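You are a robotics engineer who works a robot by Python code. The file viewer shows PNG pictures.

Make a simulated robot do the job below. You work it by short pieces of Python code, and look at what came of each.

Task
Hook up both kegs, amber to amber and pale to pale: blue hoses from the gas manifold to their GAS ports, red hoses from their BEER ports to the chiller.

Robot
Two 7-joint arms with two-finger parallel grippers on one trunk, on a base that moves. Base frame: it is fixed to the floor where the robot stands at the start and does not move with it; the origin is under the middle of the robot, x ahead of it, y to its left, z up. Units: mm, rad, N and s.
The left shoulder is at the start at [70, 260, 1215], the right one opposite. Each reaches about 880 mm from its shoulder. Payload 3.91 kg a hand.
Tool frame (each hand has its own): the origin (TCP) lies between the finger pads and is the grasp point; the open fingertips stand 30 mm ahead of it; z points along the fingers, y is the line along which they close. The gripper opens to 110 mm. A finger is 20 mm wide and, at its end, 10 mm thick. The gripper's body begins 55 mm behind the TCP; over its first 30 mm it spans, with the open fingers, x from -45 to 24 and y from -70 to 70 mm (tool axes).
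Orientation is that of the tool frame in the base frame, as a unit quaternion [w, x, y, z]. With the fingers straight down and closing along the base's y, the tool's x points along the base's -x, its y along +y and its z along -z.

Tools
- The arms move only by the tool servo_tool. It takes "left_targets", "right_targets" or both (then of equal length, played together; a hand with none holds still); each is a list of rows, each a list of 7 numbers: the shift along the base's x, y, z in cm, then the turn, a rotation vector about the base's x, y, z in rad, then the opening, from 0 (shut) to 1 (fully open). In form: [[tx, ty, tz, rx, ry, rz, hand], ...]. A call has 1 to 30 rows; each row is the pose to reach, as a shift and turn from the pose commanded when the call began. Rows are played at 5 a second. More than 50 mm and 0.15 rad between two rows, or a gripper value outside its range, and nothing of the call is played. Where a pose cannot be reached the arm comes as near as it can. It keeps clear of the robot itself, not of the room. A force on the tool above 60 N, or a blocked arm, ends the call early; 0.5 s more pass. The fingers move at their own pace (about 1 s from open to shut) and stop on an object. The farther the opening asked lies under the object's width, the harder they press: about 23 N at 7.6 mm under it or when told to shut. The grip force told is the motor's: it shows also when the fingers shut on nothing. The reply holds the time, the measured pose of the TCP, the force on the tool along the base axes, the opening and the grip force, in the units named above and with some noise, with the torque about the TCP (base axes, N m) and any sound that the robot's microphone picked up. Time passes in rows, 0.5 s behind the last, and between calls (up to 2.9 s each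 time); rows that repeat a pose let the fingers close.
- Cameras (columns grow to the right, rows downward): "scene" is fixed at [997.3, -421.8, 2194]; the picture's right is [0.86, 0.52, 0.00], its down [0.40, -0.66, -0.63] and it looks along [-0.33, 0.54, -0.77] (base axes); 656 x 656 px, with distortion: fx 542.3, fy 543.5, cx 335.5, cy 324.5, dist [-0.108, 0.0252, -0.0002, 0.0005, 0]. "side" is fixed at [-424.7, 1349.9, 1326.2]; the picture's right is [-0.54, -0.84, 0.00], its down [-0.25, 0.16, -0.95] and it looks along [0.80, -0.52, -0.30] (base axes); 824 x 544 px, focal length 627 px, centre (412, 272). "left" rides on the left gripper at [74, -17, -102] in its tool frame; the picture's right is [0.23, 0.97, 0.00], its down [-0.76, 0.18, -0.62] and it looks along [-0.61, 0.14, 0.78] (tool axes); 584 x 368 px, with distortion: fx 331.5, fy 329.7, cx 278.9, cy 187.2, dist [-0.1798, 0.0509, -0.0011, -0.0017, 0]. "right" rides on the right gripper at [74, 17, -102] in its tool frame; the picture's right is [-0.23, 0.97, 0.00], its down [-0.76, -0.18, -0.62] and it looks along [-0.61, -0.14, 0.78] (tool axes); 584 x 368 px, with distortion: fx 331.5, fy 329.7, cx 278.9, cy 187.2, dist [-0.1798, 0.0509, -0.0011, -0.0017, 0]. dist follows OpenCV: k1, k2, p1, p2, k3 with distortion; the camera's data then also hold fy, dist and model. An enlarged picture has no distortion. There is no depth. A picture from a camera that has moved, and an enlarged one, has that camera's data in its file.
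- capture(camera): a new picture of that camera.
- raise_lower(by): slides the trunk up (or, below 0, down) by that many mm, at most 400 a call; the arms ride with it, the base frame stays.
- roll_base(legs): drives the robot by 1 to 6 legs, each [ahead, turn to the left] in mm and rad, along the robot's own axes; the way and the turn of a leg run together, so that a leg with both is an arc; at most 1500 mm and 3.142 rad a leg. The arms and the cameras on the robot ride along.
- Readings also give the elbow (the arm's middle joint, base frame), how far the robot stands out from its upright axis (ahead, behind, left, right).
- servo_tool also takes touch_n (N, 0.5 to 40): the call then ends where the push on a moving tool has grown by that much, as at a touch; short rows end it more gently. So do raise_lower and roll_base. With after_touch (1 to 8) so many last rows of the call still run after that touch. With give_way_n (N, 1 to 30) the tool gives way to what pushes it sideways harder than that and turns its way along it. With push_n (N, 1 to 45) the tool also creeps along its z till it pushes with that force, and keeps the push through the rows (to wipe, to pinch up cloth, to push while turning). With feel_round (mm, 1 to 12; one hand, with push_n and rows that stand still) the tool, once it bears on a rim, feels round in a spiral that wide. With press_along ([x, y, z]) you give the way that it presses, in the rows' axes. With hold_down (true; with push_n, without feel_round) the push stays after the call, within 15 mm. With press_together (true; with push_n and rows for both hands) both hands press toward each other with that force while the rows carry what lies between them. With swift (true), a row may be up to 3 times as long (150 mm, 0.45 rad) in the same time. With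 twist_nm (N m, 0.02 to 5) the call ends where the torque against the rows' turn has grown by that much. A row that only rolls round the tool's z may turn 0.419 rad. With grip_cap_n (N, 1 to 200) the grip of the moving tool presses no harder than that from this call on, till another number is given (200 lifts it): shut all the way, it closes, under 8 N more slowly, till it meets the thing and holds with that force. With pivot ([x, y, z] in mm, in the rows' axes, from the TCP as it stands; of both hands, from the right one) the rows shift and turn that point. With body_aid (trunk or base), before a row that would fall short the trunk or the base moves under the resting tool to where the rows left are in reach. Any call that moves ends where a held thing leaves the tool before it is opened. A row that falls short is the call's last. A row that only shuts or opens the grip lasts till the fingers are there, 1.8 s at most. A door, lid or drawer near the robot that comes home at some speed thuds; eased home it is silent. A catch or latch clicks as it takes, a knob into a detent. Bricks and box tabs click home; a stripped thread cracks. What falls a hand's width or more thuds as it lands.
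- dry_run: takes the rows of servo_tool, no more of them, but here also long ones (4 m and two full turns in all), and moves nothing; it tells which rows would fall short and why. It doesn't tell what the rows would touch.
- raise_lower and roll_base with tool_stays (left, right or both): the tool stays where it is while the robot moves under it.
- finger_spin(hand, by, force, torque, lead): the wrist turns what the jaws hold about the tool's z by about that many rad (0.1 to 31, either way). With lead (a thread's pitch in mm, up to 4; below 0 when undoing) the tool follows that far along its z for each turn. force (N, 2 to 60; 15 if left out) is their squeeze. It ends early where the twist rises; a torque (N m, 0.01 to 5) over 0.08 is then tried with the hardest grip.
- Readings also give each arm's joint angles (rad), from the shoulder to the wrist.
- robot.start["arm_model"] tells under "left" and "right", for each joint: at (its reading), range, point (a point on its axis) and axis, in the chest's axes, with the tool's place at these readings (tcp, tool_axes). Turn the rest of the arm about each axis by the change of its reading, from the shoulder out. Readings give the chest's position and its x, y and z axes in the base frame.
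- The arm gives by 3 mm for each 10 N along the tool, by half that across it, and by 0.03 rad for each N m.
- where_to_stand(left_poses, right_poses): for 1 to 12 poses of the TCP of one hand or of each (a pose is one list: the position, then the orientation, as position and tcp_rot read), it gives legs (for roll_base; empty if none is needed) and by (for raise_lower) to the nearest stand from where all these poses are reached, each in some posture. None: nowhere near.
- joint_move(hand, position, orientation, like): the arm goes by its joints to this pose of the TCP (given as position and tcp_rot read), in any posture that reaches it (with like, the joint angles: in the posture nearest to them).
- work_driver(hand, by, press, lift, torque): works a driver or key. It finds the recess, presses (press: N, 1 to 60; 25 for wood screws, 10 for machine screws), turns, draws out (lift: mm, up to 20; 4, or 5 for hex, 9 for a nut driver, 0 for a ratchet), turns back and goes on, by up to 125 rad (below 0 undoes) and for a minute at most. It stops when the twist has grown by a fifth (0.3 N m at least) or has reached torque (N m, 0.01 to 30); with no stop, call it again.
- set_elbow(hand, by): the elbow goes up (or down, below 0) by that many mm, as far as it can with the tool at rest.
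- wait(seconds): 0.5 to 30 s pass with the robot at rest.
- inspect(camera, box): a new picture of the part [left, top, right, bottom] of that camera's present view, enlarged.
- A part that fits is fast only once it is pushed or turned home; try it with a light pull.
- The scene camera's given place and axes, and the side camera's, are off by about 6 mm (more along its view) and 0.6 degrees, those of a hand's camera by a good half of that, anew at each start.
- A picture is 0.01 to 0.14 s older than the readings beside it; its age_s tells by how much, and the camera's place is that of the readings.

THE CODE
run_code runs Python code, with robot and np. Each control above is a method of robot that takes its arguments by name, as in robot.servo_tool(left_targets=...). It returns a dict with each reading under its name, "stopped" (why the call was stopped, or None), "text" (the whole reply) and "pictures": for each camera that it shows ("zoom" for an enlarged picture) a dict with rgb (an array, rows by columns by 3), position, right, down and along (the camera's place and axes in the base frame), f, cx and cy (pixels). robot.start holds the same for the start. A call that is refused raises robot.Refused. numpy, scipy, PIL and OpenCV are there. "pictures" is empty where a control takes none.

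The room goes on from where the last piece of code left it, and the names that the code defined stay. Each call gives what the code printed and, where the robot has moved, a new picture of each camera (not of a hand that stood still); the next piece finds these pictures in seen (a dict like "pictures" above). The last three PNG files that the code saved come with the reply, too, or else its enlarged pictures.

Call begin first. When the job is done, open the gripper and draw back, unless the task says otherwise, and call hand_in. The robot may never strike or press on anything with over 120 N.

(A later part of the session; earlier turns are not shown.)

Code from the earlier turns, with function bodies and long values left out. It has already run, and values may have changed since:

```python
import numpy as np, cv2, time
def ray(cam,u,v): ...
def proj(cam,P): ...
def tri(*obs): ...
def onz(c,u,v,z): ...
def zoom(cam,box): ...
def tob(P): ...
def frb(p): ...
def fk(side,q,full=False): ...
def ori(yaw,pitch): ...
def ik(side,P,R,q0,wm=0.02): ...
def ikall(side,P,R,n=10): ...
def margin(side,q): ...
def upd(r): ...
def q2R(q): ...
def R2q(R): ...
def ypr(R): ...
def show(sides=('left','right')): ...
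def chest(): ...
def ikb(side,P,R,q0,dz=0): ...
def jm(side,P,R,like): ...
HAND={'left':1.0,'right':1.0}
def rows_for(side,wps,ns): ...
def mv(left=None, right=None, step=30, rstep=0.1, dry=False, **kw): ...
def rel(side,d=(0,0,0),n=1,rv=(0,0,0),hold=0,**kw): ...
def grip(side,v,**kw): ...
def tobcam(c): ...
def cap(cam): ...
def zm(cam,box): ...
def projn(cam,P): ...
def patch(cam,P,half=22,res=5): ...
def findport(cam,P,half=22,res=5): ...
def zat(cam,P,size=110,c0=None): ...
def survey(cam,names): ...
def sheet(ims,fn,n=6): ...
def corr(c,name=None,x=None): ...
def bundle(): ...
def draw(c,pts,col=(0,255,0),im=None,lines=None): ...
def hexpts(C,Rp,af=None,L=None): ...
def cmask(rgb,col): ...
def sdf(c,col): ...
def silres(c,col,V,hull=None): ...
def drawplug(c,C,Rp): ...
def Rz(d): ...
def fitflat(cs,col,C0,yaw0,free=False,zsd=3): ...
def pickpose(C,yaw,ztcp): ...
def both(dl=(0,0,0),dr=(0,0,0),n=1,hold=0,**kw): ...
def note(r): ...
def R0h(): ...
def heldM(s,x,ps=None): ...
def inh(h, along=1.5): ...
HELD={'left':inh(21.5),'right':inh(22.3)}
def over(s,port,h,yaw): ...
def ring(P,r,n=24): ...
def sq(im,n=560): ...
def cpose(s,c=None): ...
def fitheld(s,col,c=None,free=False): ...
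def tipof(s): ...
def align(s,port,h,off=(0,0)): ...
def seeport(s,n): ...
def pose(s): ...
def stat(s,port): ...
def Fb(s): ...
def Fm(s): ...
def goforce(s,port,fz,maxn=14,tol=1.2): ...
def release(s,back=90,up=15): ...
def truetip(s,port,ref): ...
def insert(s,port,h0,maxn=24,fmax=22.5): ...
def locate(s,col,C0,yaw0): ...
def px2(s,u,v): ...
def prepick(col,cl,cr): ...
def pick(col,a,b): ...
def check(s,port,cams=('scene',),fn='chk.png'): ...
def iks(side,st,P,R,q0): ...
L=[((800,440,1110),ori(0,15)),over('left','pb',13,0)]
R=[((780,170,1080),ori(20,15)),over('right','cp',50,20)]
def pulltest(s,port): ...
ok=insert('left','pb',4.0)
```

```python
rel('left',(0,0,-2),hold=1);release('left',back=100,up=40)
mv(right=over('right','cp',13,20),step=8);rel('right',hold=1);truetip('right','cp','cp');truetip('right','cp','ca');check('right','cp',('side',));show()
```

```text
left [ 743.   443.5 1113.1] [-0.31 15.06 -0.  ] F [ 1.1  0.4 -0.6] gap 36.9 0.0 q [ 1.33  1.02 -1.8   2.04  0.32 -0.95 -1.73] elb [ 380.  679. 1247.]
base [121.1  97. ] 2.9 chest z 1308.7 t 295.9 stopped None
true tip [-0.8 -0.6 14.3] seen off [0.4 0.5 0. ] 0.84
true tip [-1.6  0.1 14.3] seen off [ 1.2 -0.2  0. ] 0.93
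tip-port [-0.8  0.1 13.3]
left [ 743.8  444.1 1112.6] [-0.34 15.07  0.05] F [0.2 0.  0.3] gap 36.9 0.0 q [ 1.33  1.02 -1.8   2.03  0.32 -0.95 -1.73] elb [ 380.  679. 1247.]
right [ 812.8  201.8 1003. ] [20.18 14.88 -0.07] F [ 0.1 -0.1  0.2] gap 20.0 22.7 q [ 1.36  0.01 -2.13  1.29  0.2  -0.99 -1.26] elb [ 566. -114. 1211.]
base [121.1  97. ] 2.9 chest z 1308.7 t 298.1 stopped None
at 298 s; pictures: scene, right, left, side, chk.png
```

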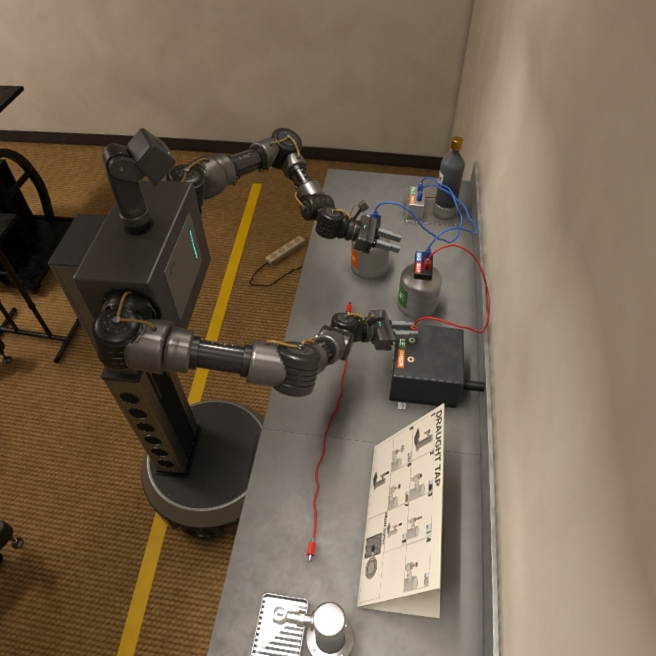

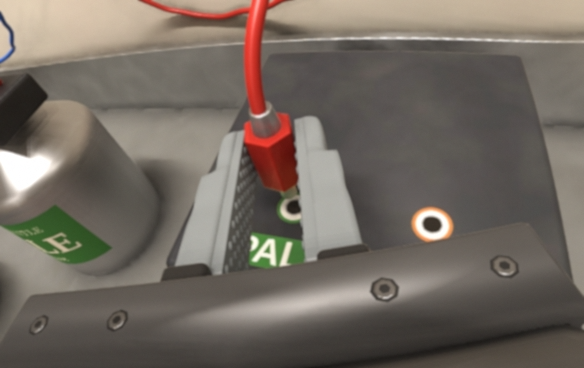

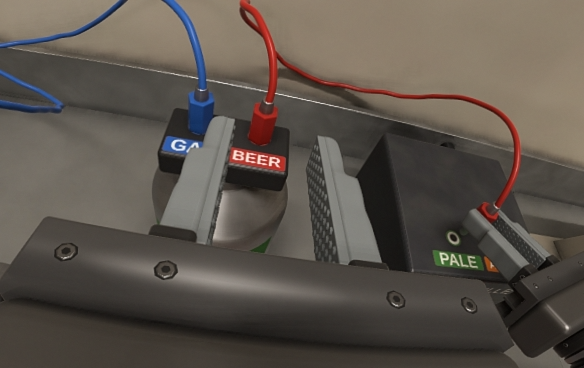

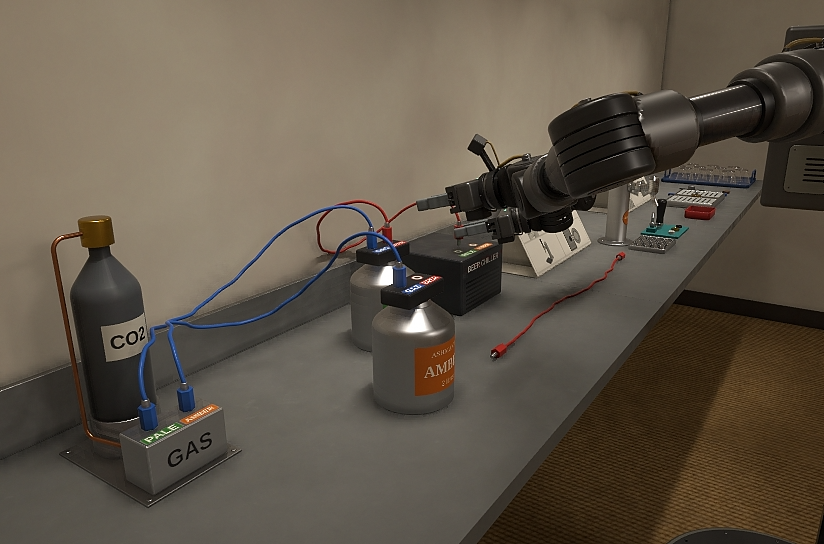

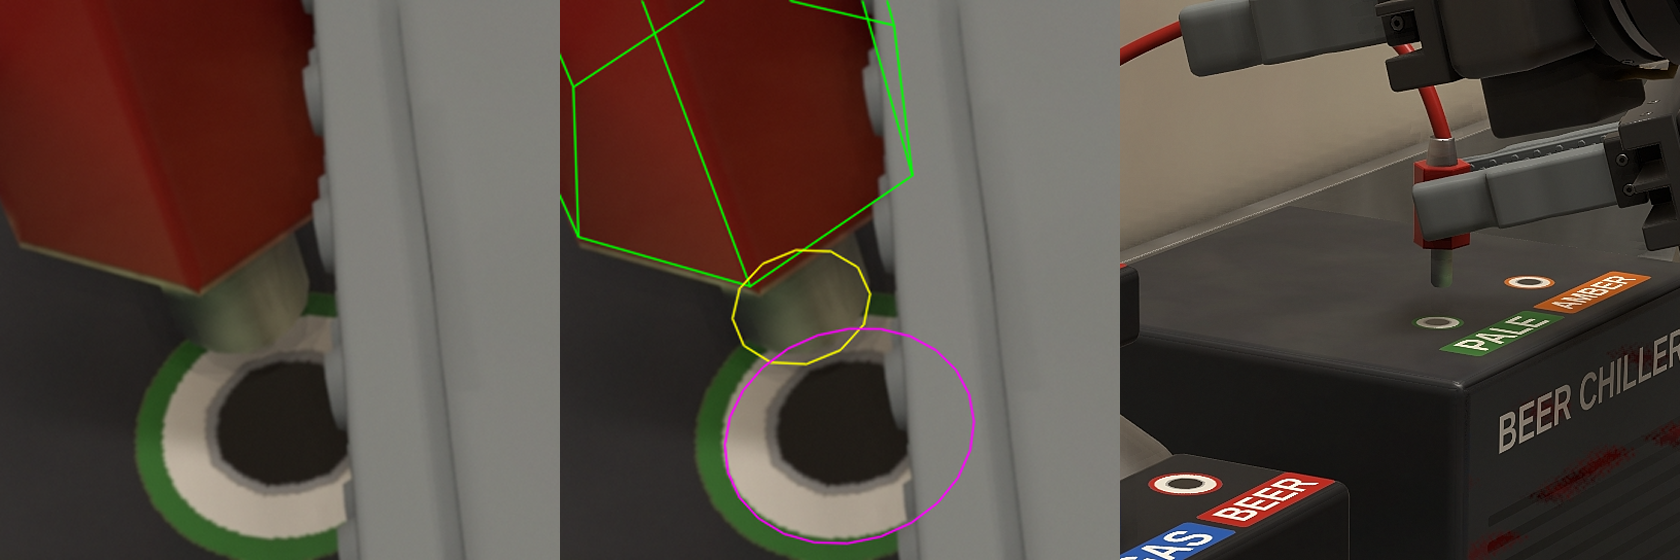

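```python
rel('right',(1.4,.5,-10),n=3,hold=1);truetip('right','cp','ca');check('right','cp',('side',))
```

```text
true tip [1.1 0.2 2. ] seen off [-0.1 -0.3  0. ] 0.94
tip-port [0.3 0.2 2.3]
at 299 s; pictures: scene, right, side, chk.png
```

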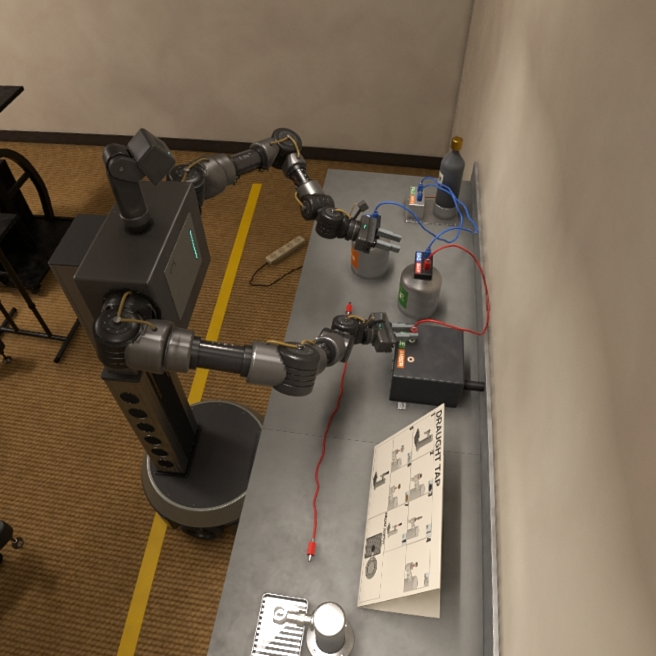

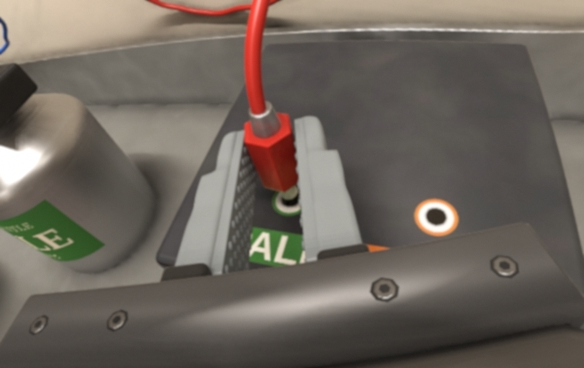

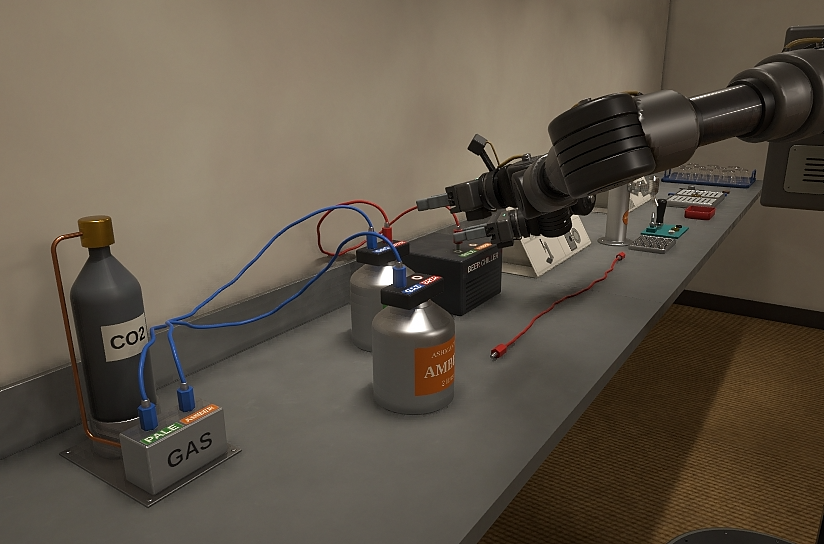

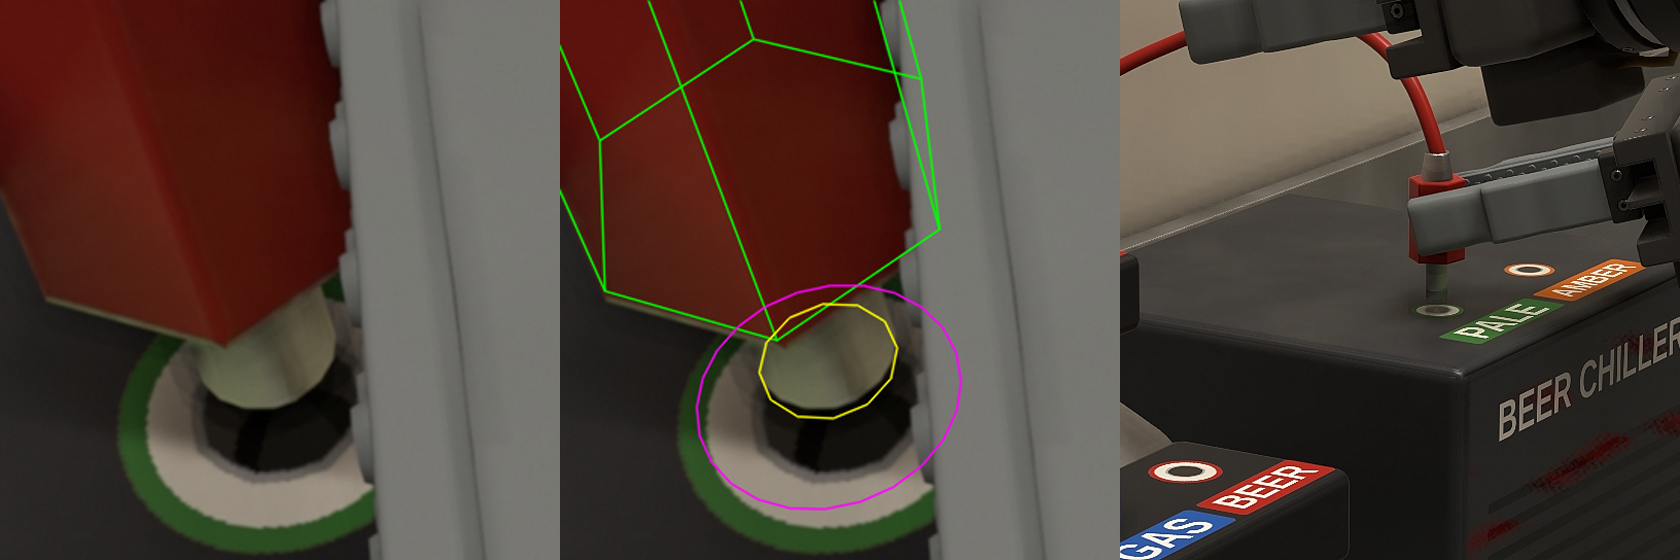

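```python
rel('right',(-.5,0,0))
ok=insert('right','cp',3.0);print(ok)
if ok: pulltest('right','cp')
check('right','cp',('side',))
```

```text
right cp tip-port [ 1.   0.7 -4.9] F [-1.6 -2.9  1.6] M [-0.02  0.04 -0.05] gap 20.0
right cp tip-port [ 0.1  0.7 -5.8] F [-0.6 -3.1  2.3] M [-0.09 -0.01 -0.05] gap 20.0
right cp tip-port [ 0.9  0.8 -5.9] F [-0.1 -2.1  2.6] M [-0.04 -0.02 -0.03] gap 20.0
right cp tip-port [ 0.3  1.2 -7. ] F [ 1.2 -0.4  5.1] M [ 0.03 -0.13 -0.05] gap 20.0
right cp tip-port [ 0.5  0.9 -8.4] F [-0.1 -0.7  3.3] M [ 0.02 -0.07  0.01] gap 20.0
right cp tip-port [  1.2   0.1 -10.7] F [ 0.7 -0.2  4.7] M [ 0.06 -0.08  0.01] gap 20.0
right cp tip-port [  0.8   0.2 -10.9] F [-0.4  0.8  7. ] M [ 0.07 -0.12 -0.01] gap 20.0
right cp tip-port [  0.8   0.2 -11. ] F [-0.2 -1.1  7.5] M [ 0.04 -0.15  0.03] gap 20.0
right cp tip-port [  0.2   0.7 -11.8] F [-1.6 -0.3 10.8] M [ 0.09 -0.14 -0.01] gap 20.0
right cp tip-port [  0.1   0.5 -12. ] F [-0.7  0.5 10.2] M [ 0.1  -0.21  0.03] gap 20.0
right cp tip-port [  0.7   1.5 -13.6] F [-0.2  0.4 14. ] M [ 0.16 -0.28  0.02] gap 20.0
right cp tip-port [  1.2   1.1 -13.4] F [-0.9 -0.1 16.9] M [ 0.12 -0.33 -0.01] gap 20.0
>> heard: snap
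right cp tip-port [  1.    0.4 -17.2] F [ 0.4 -0.8 11.6] M [ 0.06 -0.24  0.03] gap 20.0
True
right cp tip-port [  0.7   0.4 -17.3] F [2.1 0.6 6.9] M [ 0.1  -0.23  0.  ] gap 20.0
right cp tip-port [  0.3  -0.  -17.6] F [0.4 1.5 1. ] M [ 0.14 -0.09  0.06] gap 20.0
right cp tip-port [  1.3   0.8 -16.6] F [-0.5  0.1 -4.2] M [-0.02  0.07  0.02] gap 20.0
pull [-0.5  0.1 -3.5]
tip-port [  1.3   0.8 -16.6]
at 313 s; pictures: scene, right, side, chk.png
```

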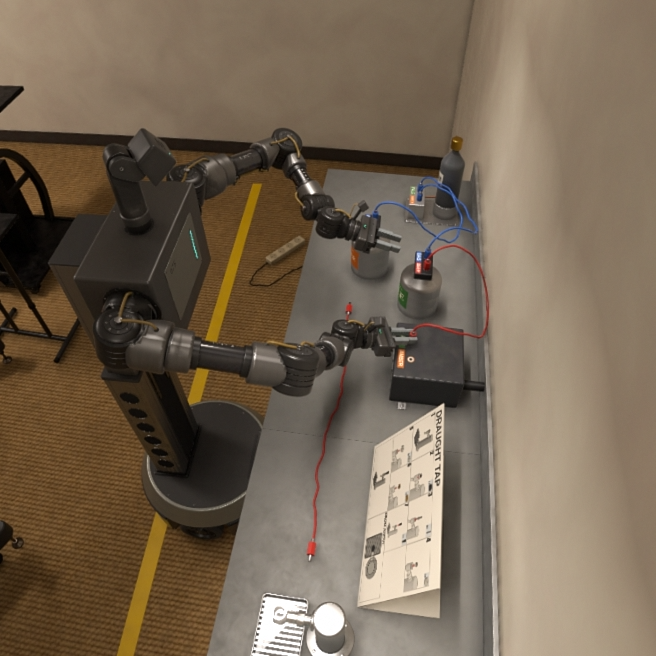

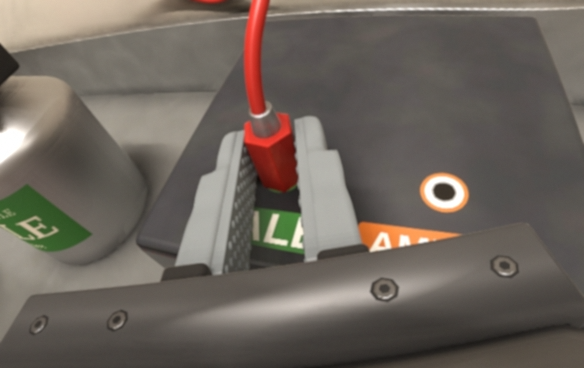

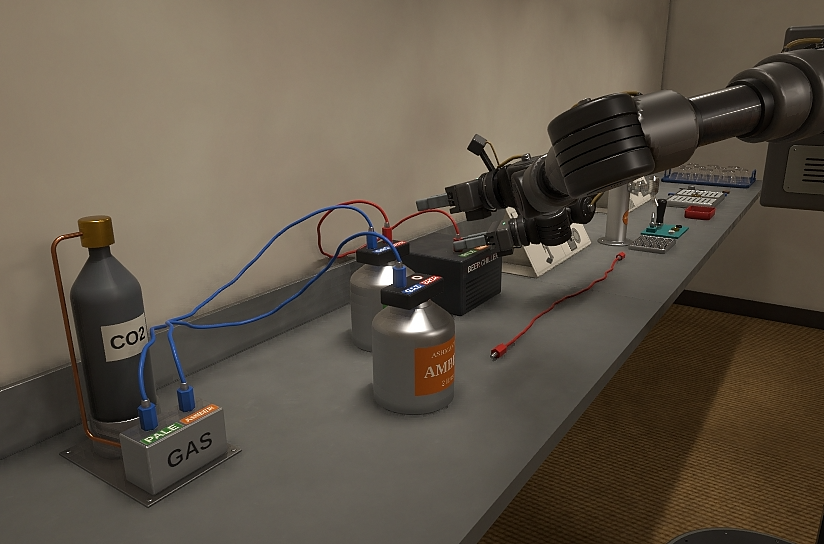

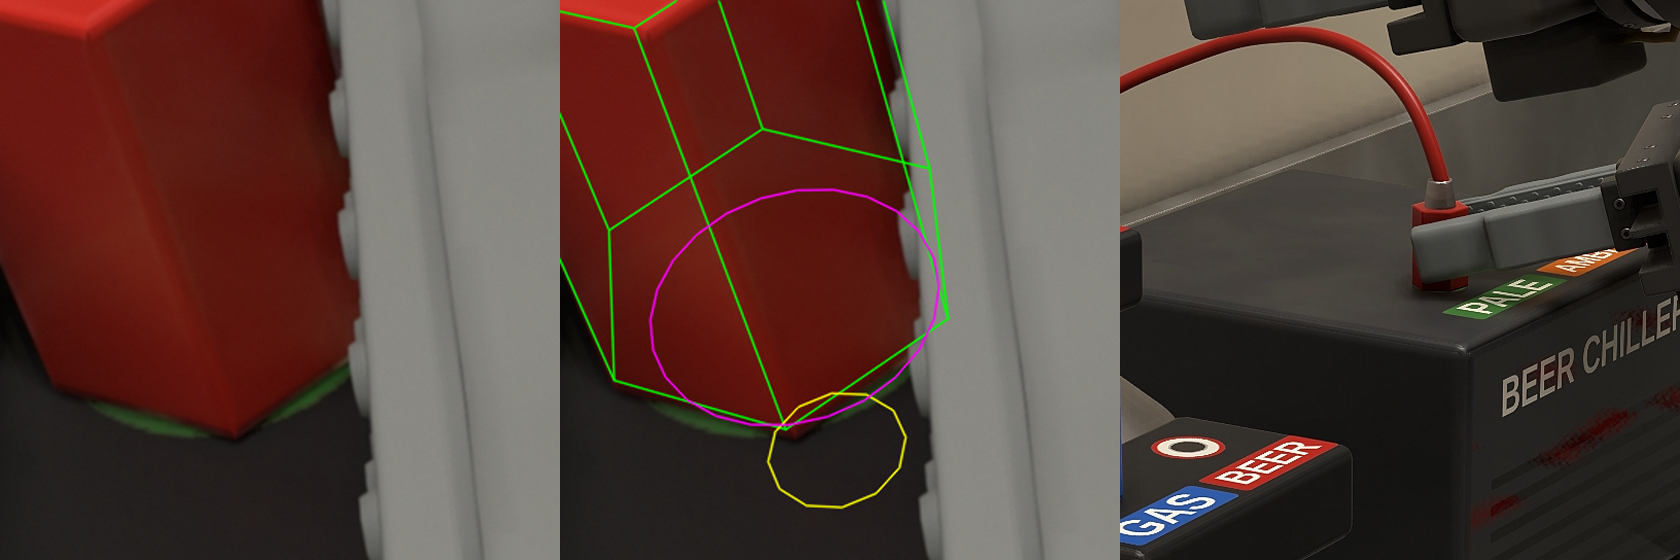

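```python
rel('right',(0,0,-1.5),hold=1);release('right',back=100,up=40)
upd(robot.raise_lower(by=50))
HAND['left']=HAND['right']=0.38
L=[((670,400,1170),ori(-35,55)),((632,400,1060),ori(-88,98)),((630,402,905),ori(-90,105))]
R=[((640,-60,1130),ori(50,55)),((628,-330,1060),ori(88,98)),((632,-372,905),ori(90,105))]
print(mv(L,R,step=32,dry=True))
mv(L,R,step=32);show()
```

```text
right [ 723.7  167.2 1041.8] [20.38 14.57 -0.03] F [ 0.3  0.4 -0.6] gap 36.6 0.1 q [ 1.5   0.09 -2.27  1.76  0.39 -1.32 -1.32] elb [ 580. -148. 1262.]
base [121.1  97. ] 2.9 chest z 1307.9 t 316.9 stopped None
every row is in reach
left [631.  402.7 905.6] [-8.993e+01  1.048e+02  2.000e-02] F [ 0.1 -0.1 -0.4] gap 41.6 0.0 q [ 1.47  0.36 -2.18  1.47 -1.16 -0.15 -2.04] elb [ 526.  489. 1306.]
right [ 634.  -373.7  905.7] [ 90.2  105.1    0.16] F [0.7 0.9 1. ] gap 41.8 0.0 q [ 1.45  0.84 -2.13  1.46 -1.08 -0.22 -2.44] elb [ 484. -407. 1306.]
base [121.1  97. ] 2.9 chest z 1359.4 t 324.2 stopped None
at 324 s; pictures: scene, right, left, side
```

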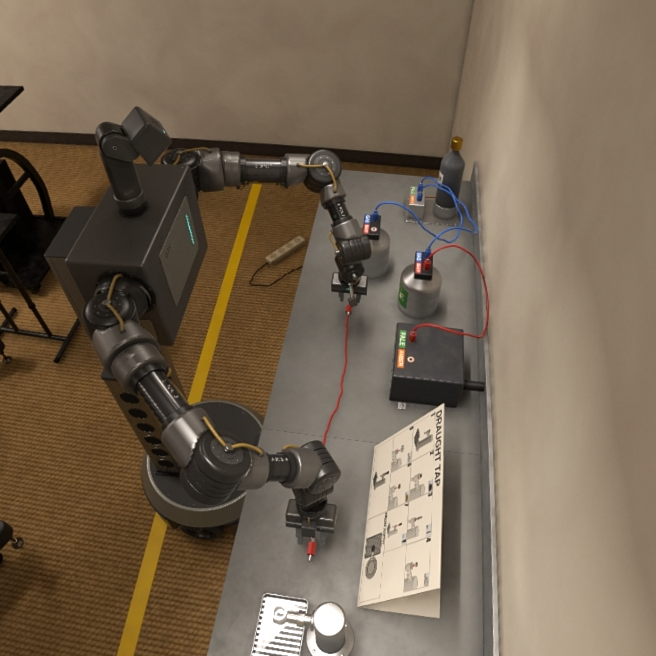

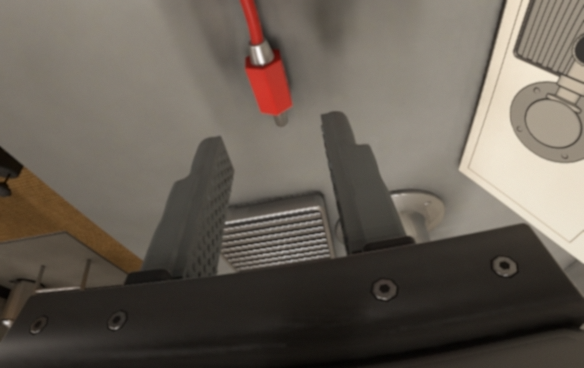

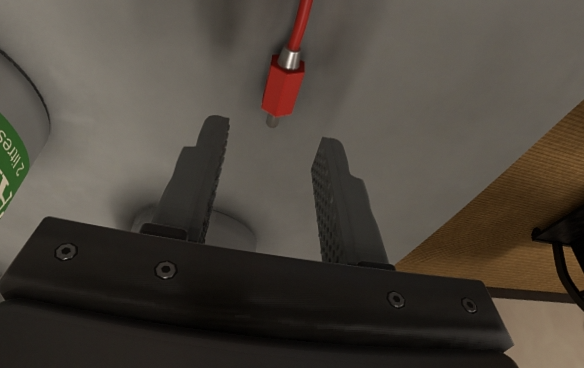

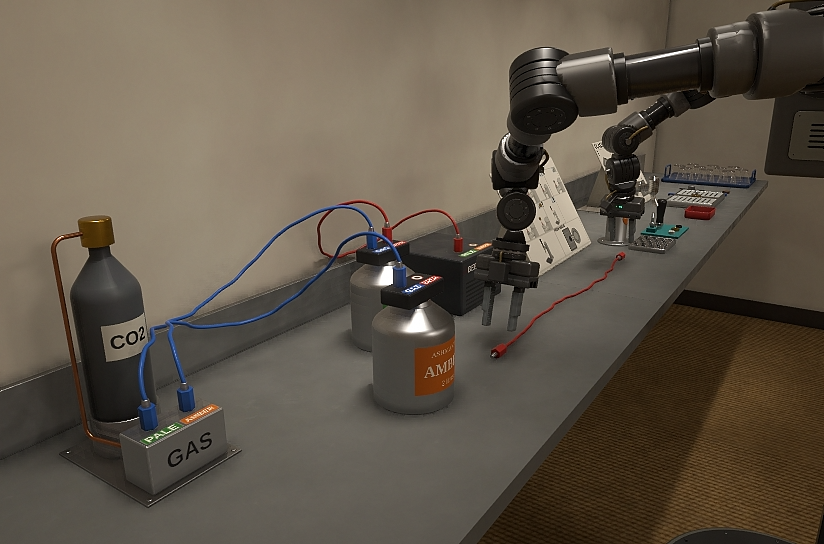

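```python
pa,pb_=prepick('r',px2('left',284,87),px2('right',269,85));print(pa,pb_)
```

```text
C [629.2 409.8 830.3] yaw 89.2 af,L [17.6 30. ] pitch,roll [-2.7 -1.2] med 0.11
C [ 633.7 -382.2  830.3] yaw -89.0 af,L [17.6 30. ] pitch,roll [-2.2  0.9] med 0.13
C [628.8 408.7 830.3] yaw 89.7 af,L [17.6 30. ] pitch,roll [-1.3 -1.2] med 0.07
C [ 634.4 -381.9  830.3] yaw -89.3 af,L [17.6 30. ] pitch,roll [-1.8 -0.4] med 0.09
left [627.5 401.4 867.8] [-9.078e+01  1.050e+02 -7.000e-02] F [1.  0.2 0.4] gap 41.6 0.0 q [ 1.36  0.35 -2.14  1.37 -1.13 -0.21 -2.12] elb [ 522.  485. 1275.]
right [ 632.1 -375.5  867.1] [ 9.0950e+01  1.0516e+02 -5.0000e-02] F [0.4 0.6 0.4] gap 41.8 0.0 q [ 1.35  0.8  -2.15  1.36 -0.99 -0.22 -2.49] elb [ 487. -398. 1285.]
base [121.1  97. ] 2.9 chest z 1362.3 t 325.5 stopped None
(array([629.00430745, 409.20719636, 830.32175524]), np.float64(89.6906055295376)) (array([ 634.01150329, -382.06395342,  830.32166072]), np.float64(-89.30072313824752))
at 325 s; pictures: scene, right, left, side, pick.png
```

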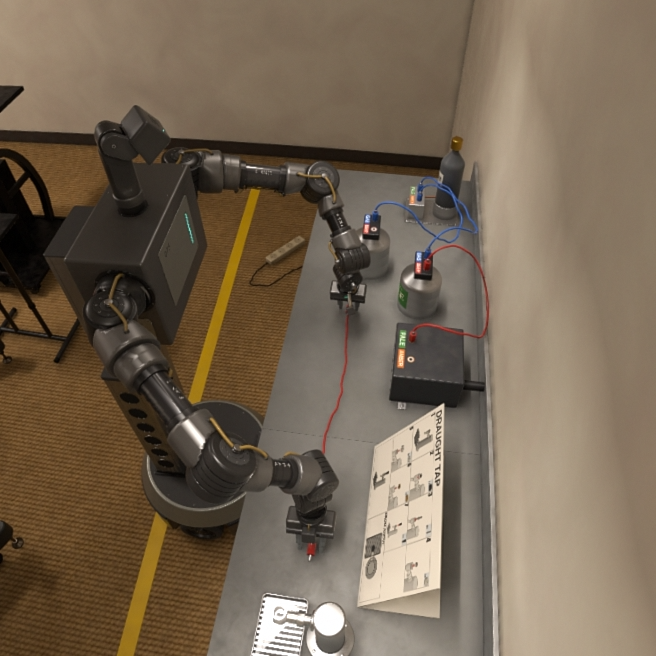

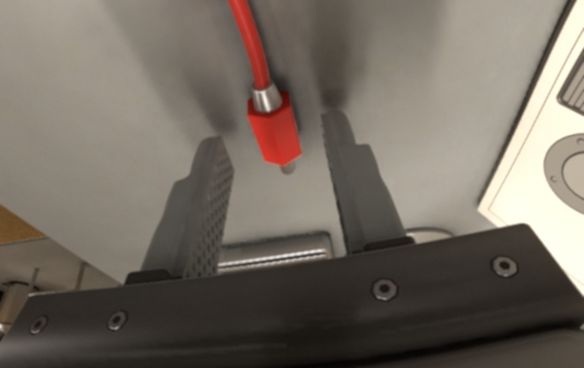

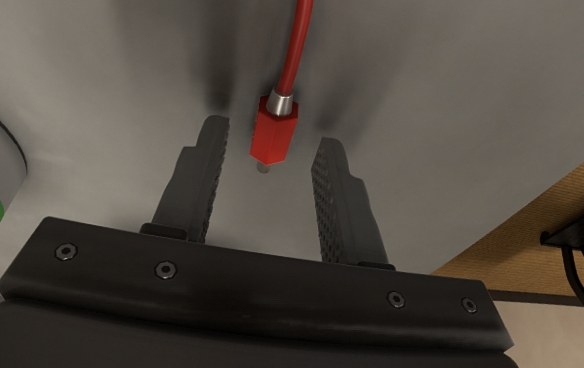

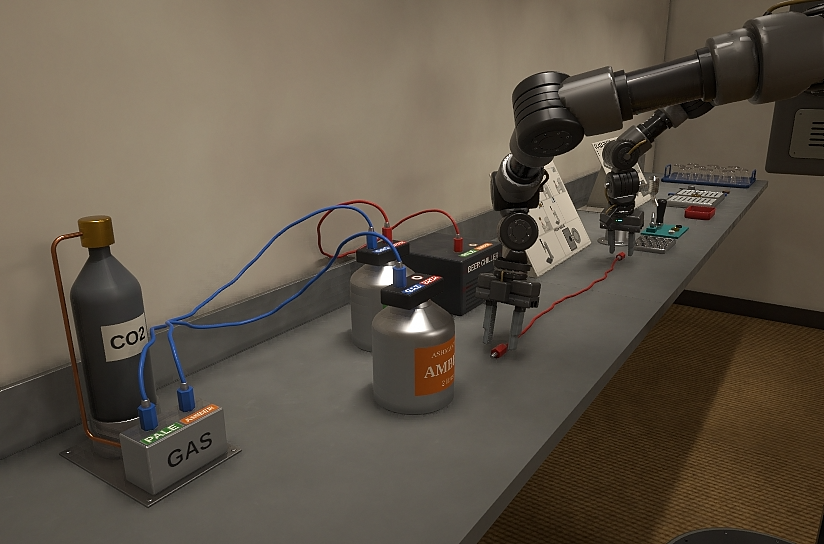

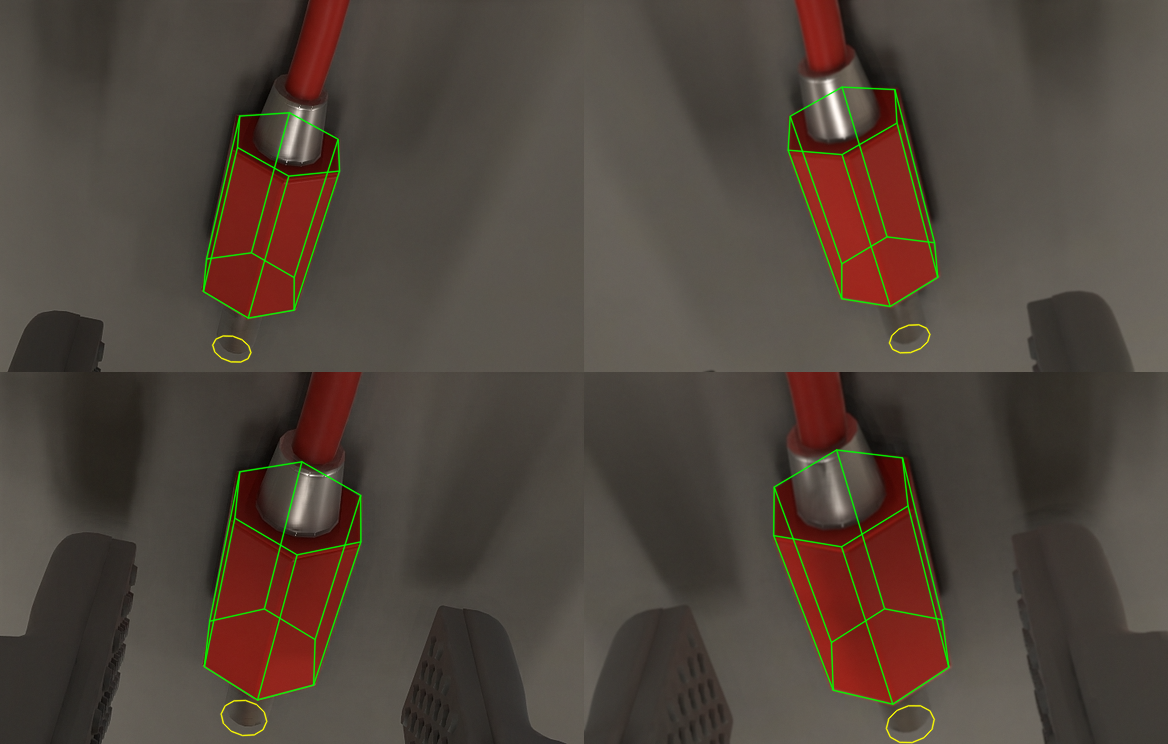

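```python
pick('r',pa,pb_)
```

```text
>> stopped in row 9 (left hand): the force on the tool changed by as much as was asked; the commanded pose now lies on the row's line, as far along as the tool got
>> stopped in row 10 (right hand): the force on the tool changed by as much as was asked; the commanded pose now lies on the row's line, as far along as the tool got
left [630.  402.8 851.9] [-9.0270e+01  1.0496e+02  1.0000e-02] F [ 0.   0.  -0.6] gap 41.6 0.0 q [ 1.33  0.33 -2.15  1.31 -1.1  -0.21 -2.15] elb [ 523.  478. 1260.]
right [ 633.8 -375.   851.6] [ 9.0920e+01  1.0505e+02 -1.0000e-02] F [-1.   1.   0.4] gap 41.5 0.0 q [ 1.32  0.78 -2.15  1.3  -0.96 -0.21 -2.5 ] elb [ 490. -391. 1273.]
base [121.1  97. ] 2.9 chest z 1362.3 t 330.9 stopped stopped in row 10 (right hand): the force on the tool changed by as much as was asked; the commanded pose now lies on the row's line, as far along as the tool got
left [630.5 402.7 852.6] [-9.0270e+01  1.0497e+02  2.0000e-02] F [-0.4  0.7  0.3] gap 19.7 23.3 q [ 1.34  0.33 -2.14  1.31 -1.11 -0.21 -2.15] elb [ 522.  477. 1260.]
right [ 634.6 -374.1  852.9] [9.0970e+01 1.0503e+02 3.0000e-02] F [ 0.  -0.4  0.3] gap 19.9 23.3 q [ 1.32  0.78 -2.15  1.31 -0.96 -0.2  -2.5 ] elb [ 490. -390. 1277.]
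base [121.1  97. ] 2.9 chest z 1362.3 t 334.2 stopped None
left [630.  395.6 892.6] [-9.0260e+01  1.0501e+02 -4.0000e-02] F [-0.5 -0.7  0.5] gap 19.7 22.9 q [ 1.41  0.35 -2.11  1.42 -1.18 -0.2  -2.08] elb [ 526.  486. 1286.]
right [ 633.4 -366.6  893. ] [ 9.0910e+01  1.0507e+02 -8.0000e-02] F [-0.4 -0.2 -0.4] gap 19.9 23.1 q [ 1.41  0.82 -2.13  1.43 -1.05 -0.22 -2.45] elb [ 487. -401. 1300.]
base [121.1  97. ] 2.9 chest z 1362.3 t 335.6 stopped None
left held [ 0.3 -0.1 22.6 -0.3  0.  -0.5] depth 21.9 med 0.09
right held [ 0.6 -0.2 22.5  0.1  1.6 -3.1] depth 21.9 med 0.14
at 336 s; pictures: scene, right, left, side, pick.png
```

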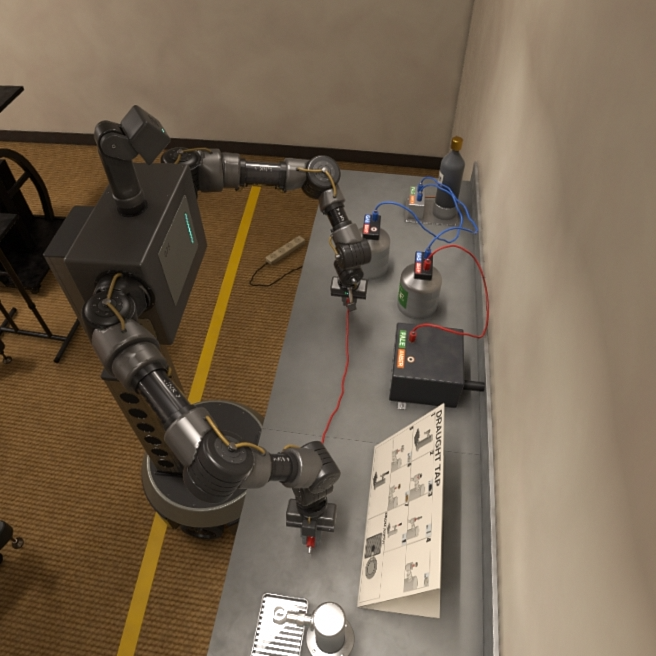

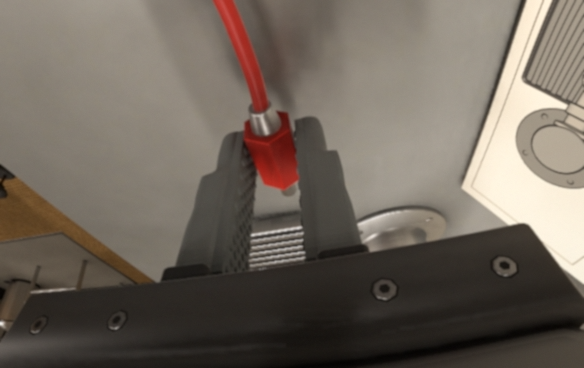

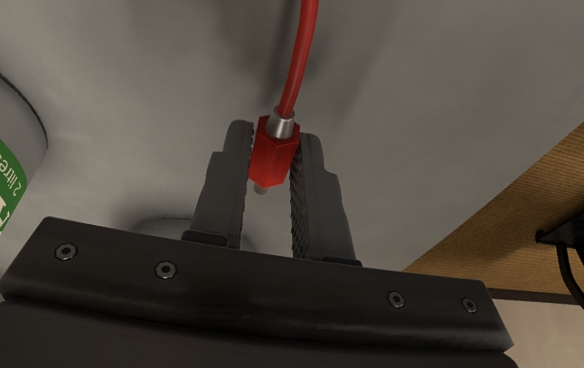

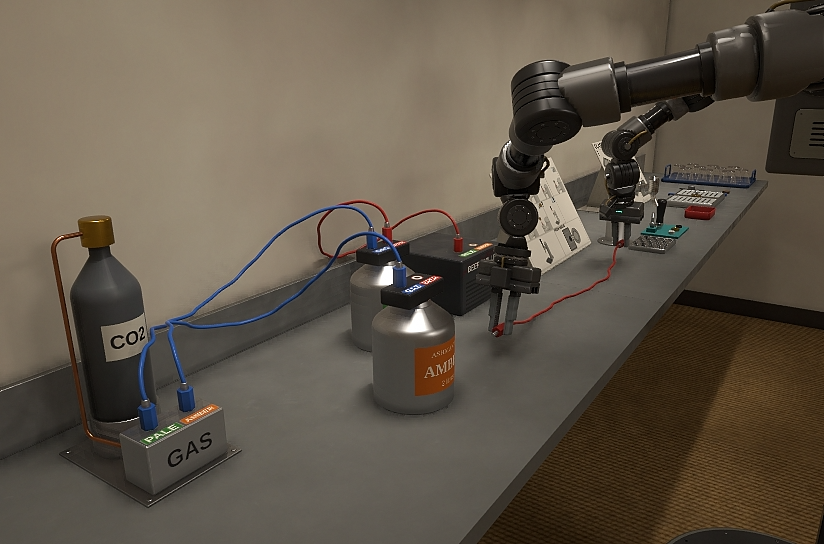

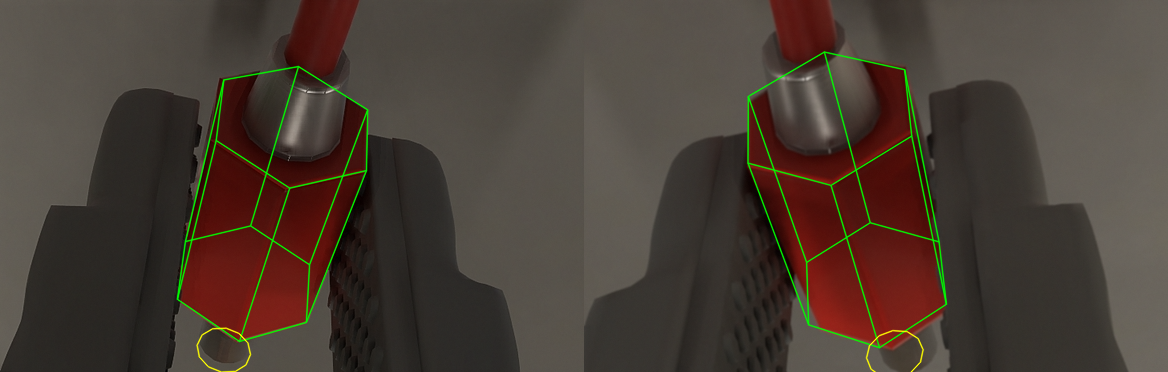

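```python
HELD['left']=inh(22.0,-0.2);HELD['right']=inh(21.9,0.0)
L=[((620,390,1070),ori(-88,98)),((590,420,1230),ori(-60,60))]
R=[((620,-300,1070),ori(87,98)),((590,-200,1230),ori(60,60))]
print(mv(L,R,step=22,rstep=0.07,dry=True))
mv(L,R,step=22,rstep=0.07);show()
L=[((610,510,1240),ori(-30,35)),((635,590,1200),ori(0,15))]
R=[((660,-60,1240),ori(45,35)),((760,90,1180),ori(20,15))]
print(mv(L,R,step=20,rstep=0.07,dry=True))
mv(L,R,step=20,rstep=0.07);show()
```

```text
every row is in reach
left [ 590.6  419.  1230.7] [-6.020e+01  5.996e+01 -4.000e-02] F [-0.9 -0.7 -0.1] gap 19.7 23.4 q [ 2.    1.1  -1.77  2.1  -1.09  0.28 -1.55] elb [ 345.  695. 1438.]
right [ 591.2 -199.5 1229.7] [60.11 60.12 -0.09] F [ 0.1  0.7 -0.9] gap 19.9 23.5 q [ 2.06  1.2  -1.8   2.22 -1.11  0.25 -1.44] elb [ 369. -490. 1433.]
base [121.1  97. ] 2.9 chest z 1362.0 t 340.4 stopped None
every row is in reach
left [ 634.8  589.1 1200.1] [ 0.   14.83  0.19] F [-0.6  0.2 -0.9] gap 19.7 23.0 q [ 1.52  1.53 -1.97  2.19  0.24 -0.6  -1.71] elb [ 199.  739. 1349.]
right [ 761.    88.3 1179.6] [20.01 15.    0.04] F [-0.1 -0.6  0.1] gap 19.9 22.9 q [ 1.47  0.43 -1.89  1.92  0.13 -1.19 -1.48] elb [ 562. -270. 1319.]
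base [121.1  97. ] 2.9 chest z 1362.8 t 345.5 stopped None
at 346 s; pictures: scene, right, left, side
```

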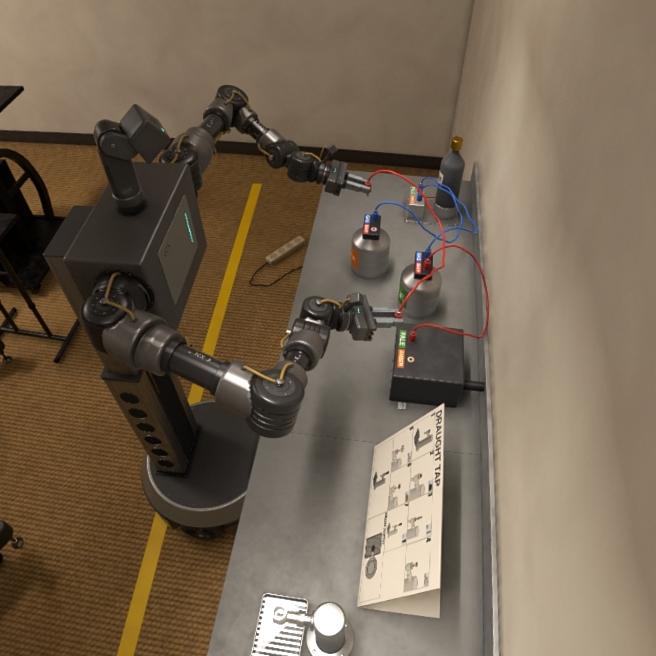

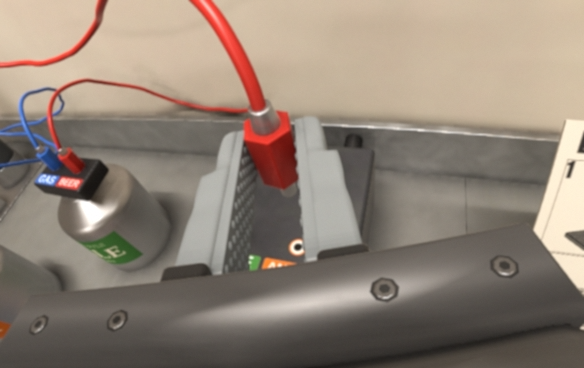

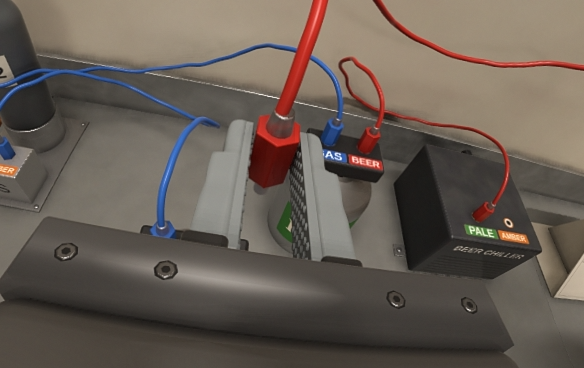

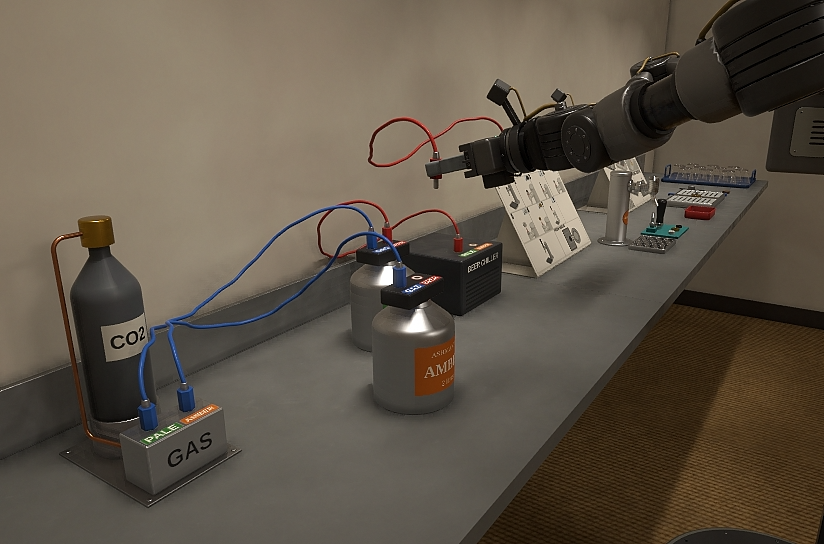

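```python
upd(robot.raise_lower(by=-50))
L=[((650,600,1110),ori(0,15)),over('left','ab',13,0)]
R=[((795,120,1090),ori(20,15)),over('right','ca',50,20)]
print(mv(L,R,step=12,dry=True))
mv(L,R,step=12);rel('left',hold=1);show();truetip('left','ab','ab');check('left','ab',('side',))
```

```text
every row is in reach
left [ 660.9  605.8 1069.9] [ 0.03 15.35 -0.22] F [-0.1 -0.3 -0.5] gap 19.7 22.8 q [ 1.27  1.39 -1.98  1.97  0.5  -0.5  -1.78] elb [ 252.  730. 1271.]
right [ 812.7  130.9 1037.7] [ 1.999e+01  1.500e+01 -1.000e-02] F [-0.7 -0.  -1.6] gap 19.9 22.6 q [ 1.36  0.23 -2.03  1.52  0.31 -1.   -1.49] elb [ 567. -198. 1222.]
base [121.1  97. ] 2.9 chest z 1313.6 t 350.7 stopped None
true tip [ 0.6  0.7 12.7] seen off [-0.2  1.2  0. ] 0.77
tip-port [ 0.4  1.6 12.6]
at 351 s; pictures: scene, right, left, side, chk.png
```

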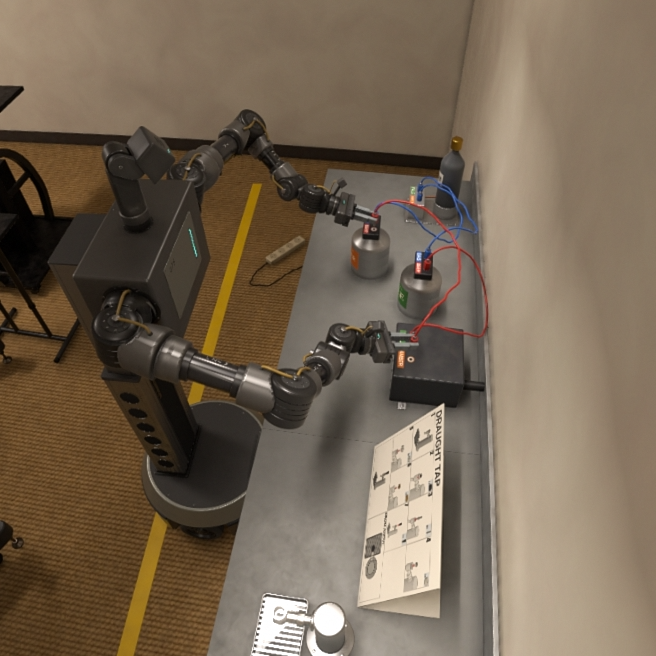

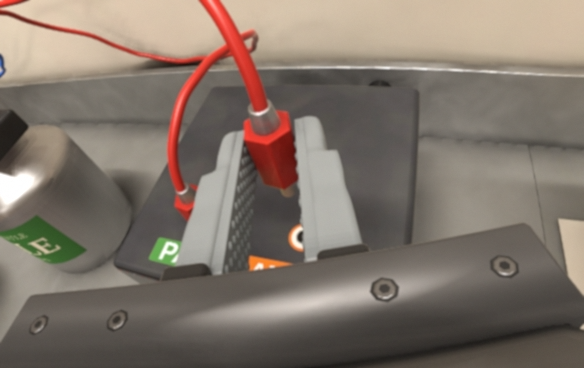

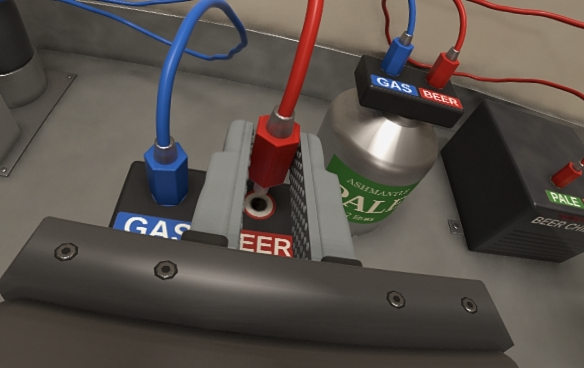

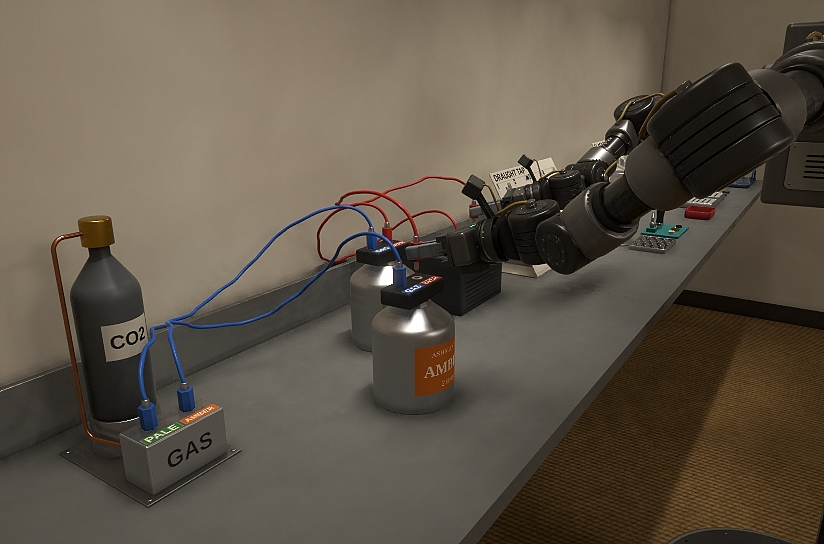

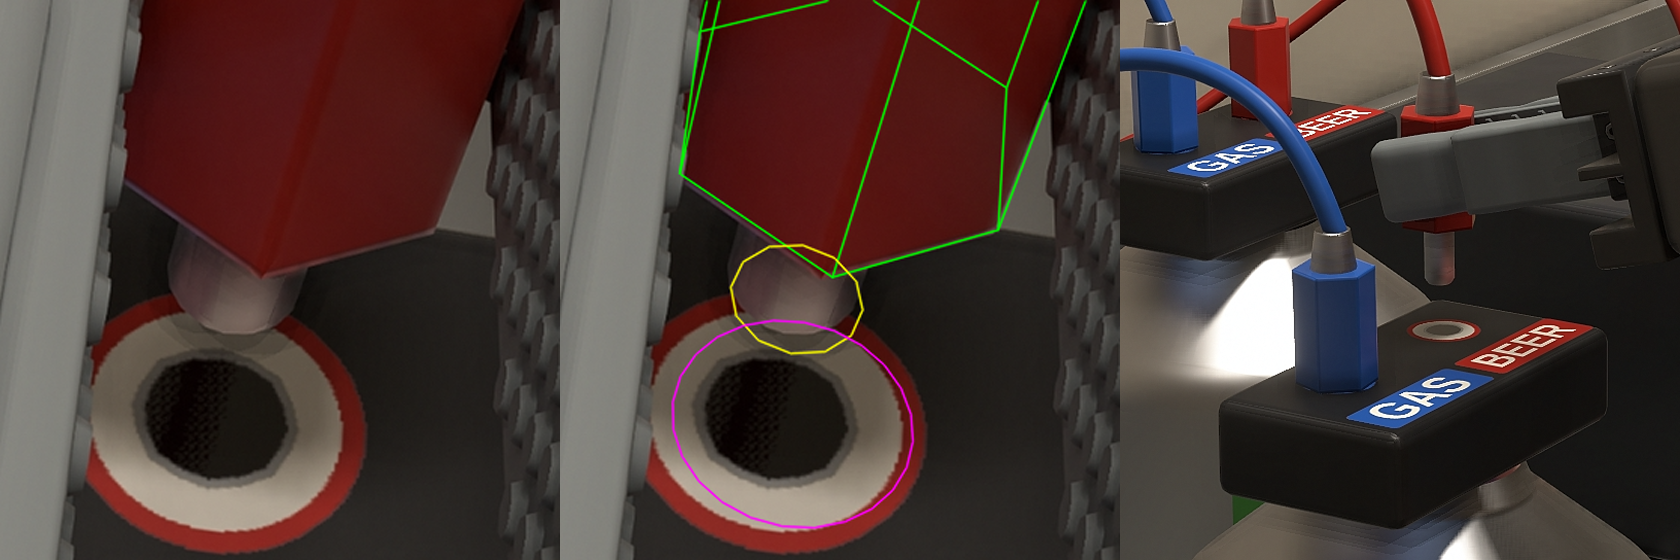

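```python
rel('left',(-.9,-.9,-9.5),n=3,hold=1);check('left','ab',('side',))
```

```text
tip-port [-1.3 -0.1  3.6]
at 352 s; pictures: scene, left, side, chk.png
```

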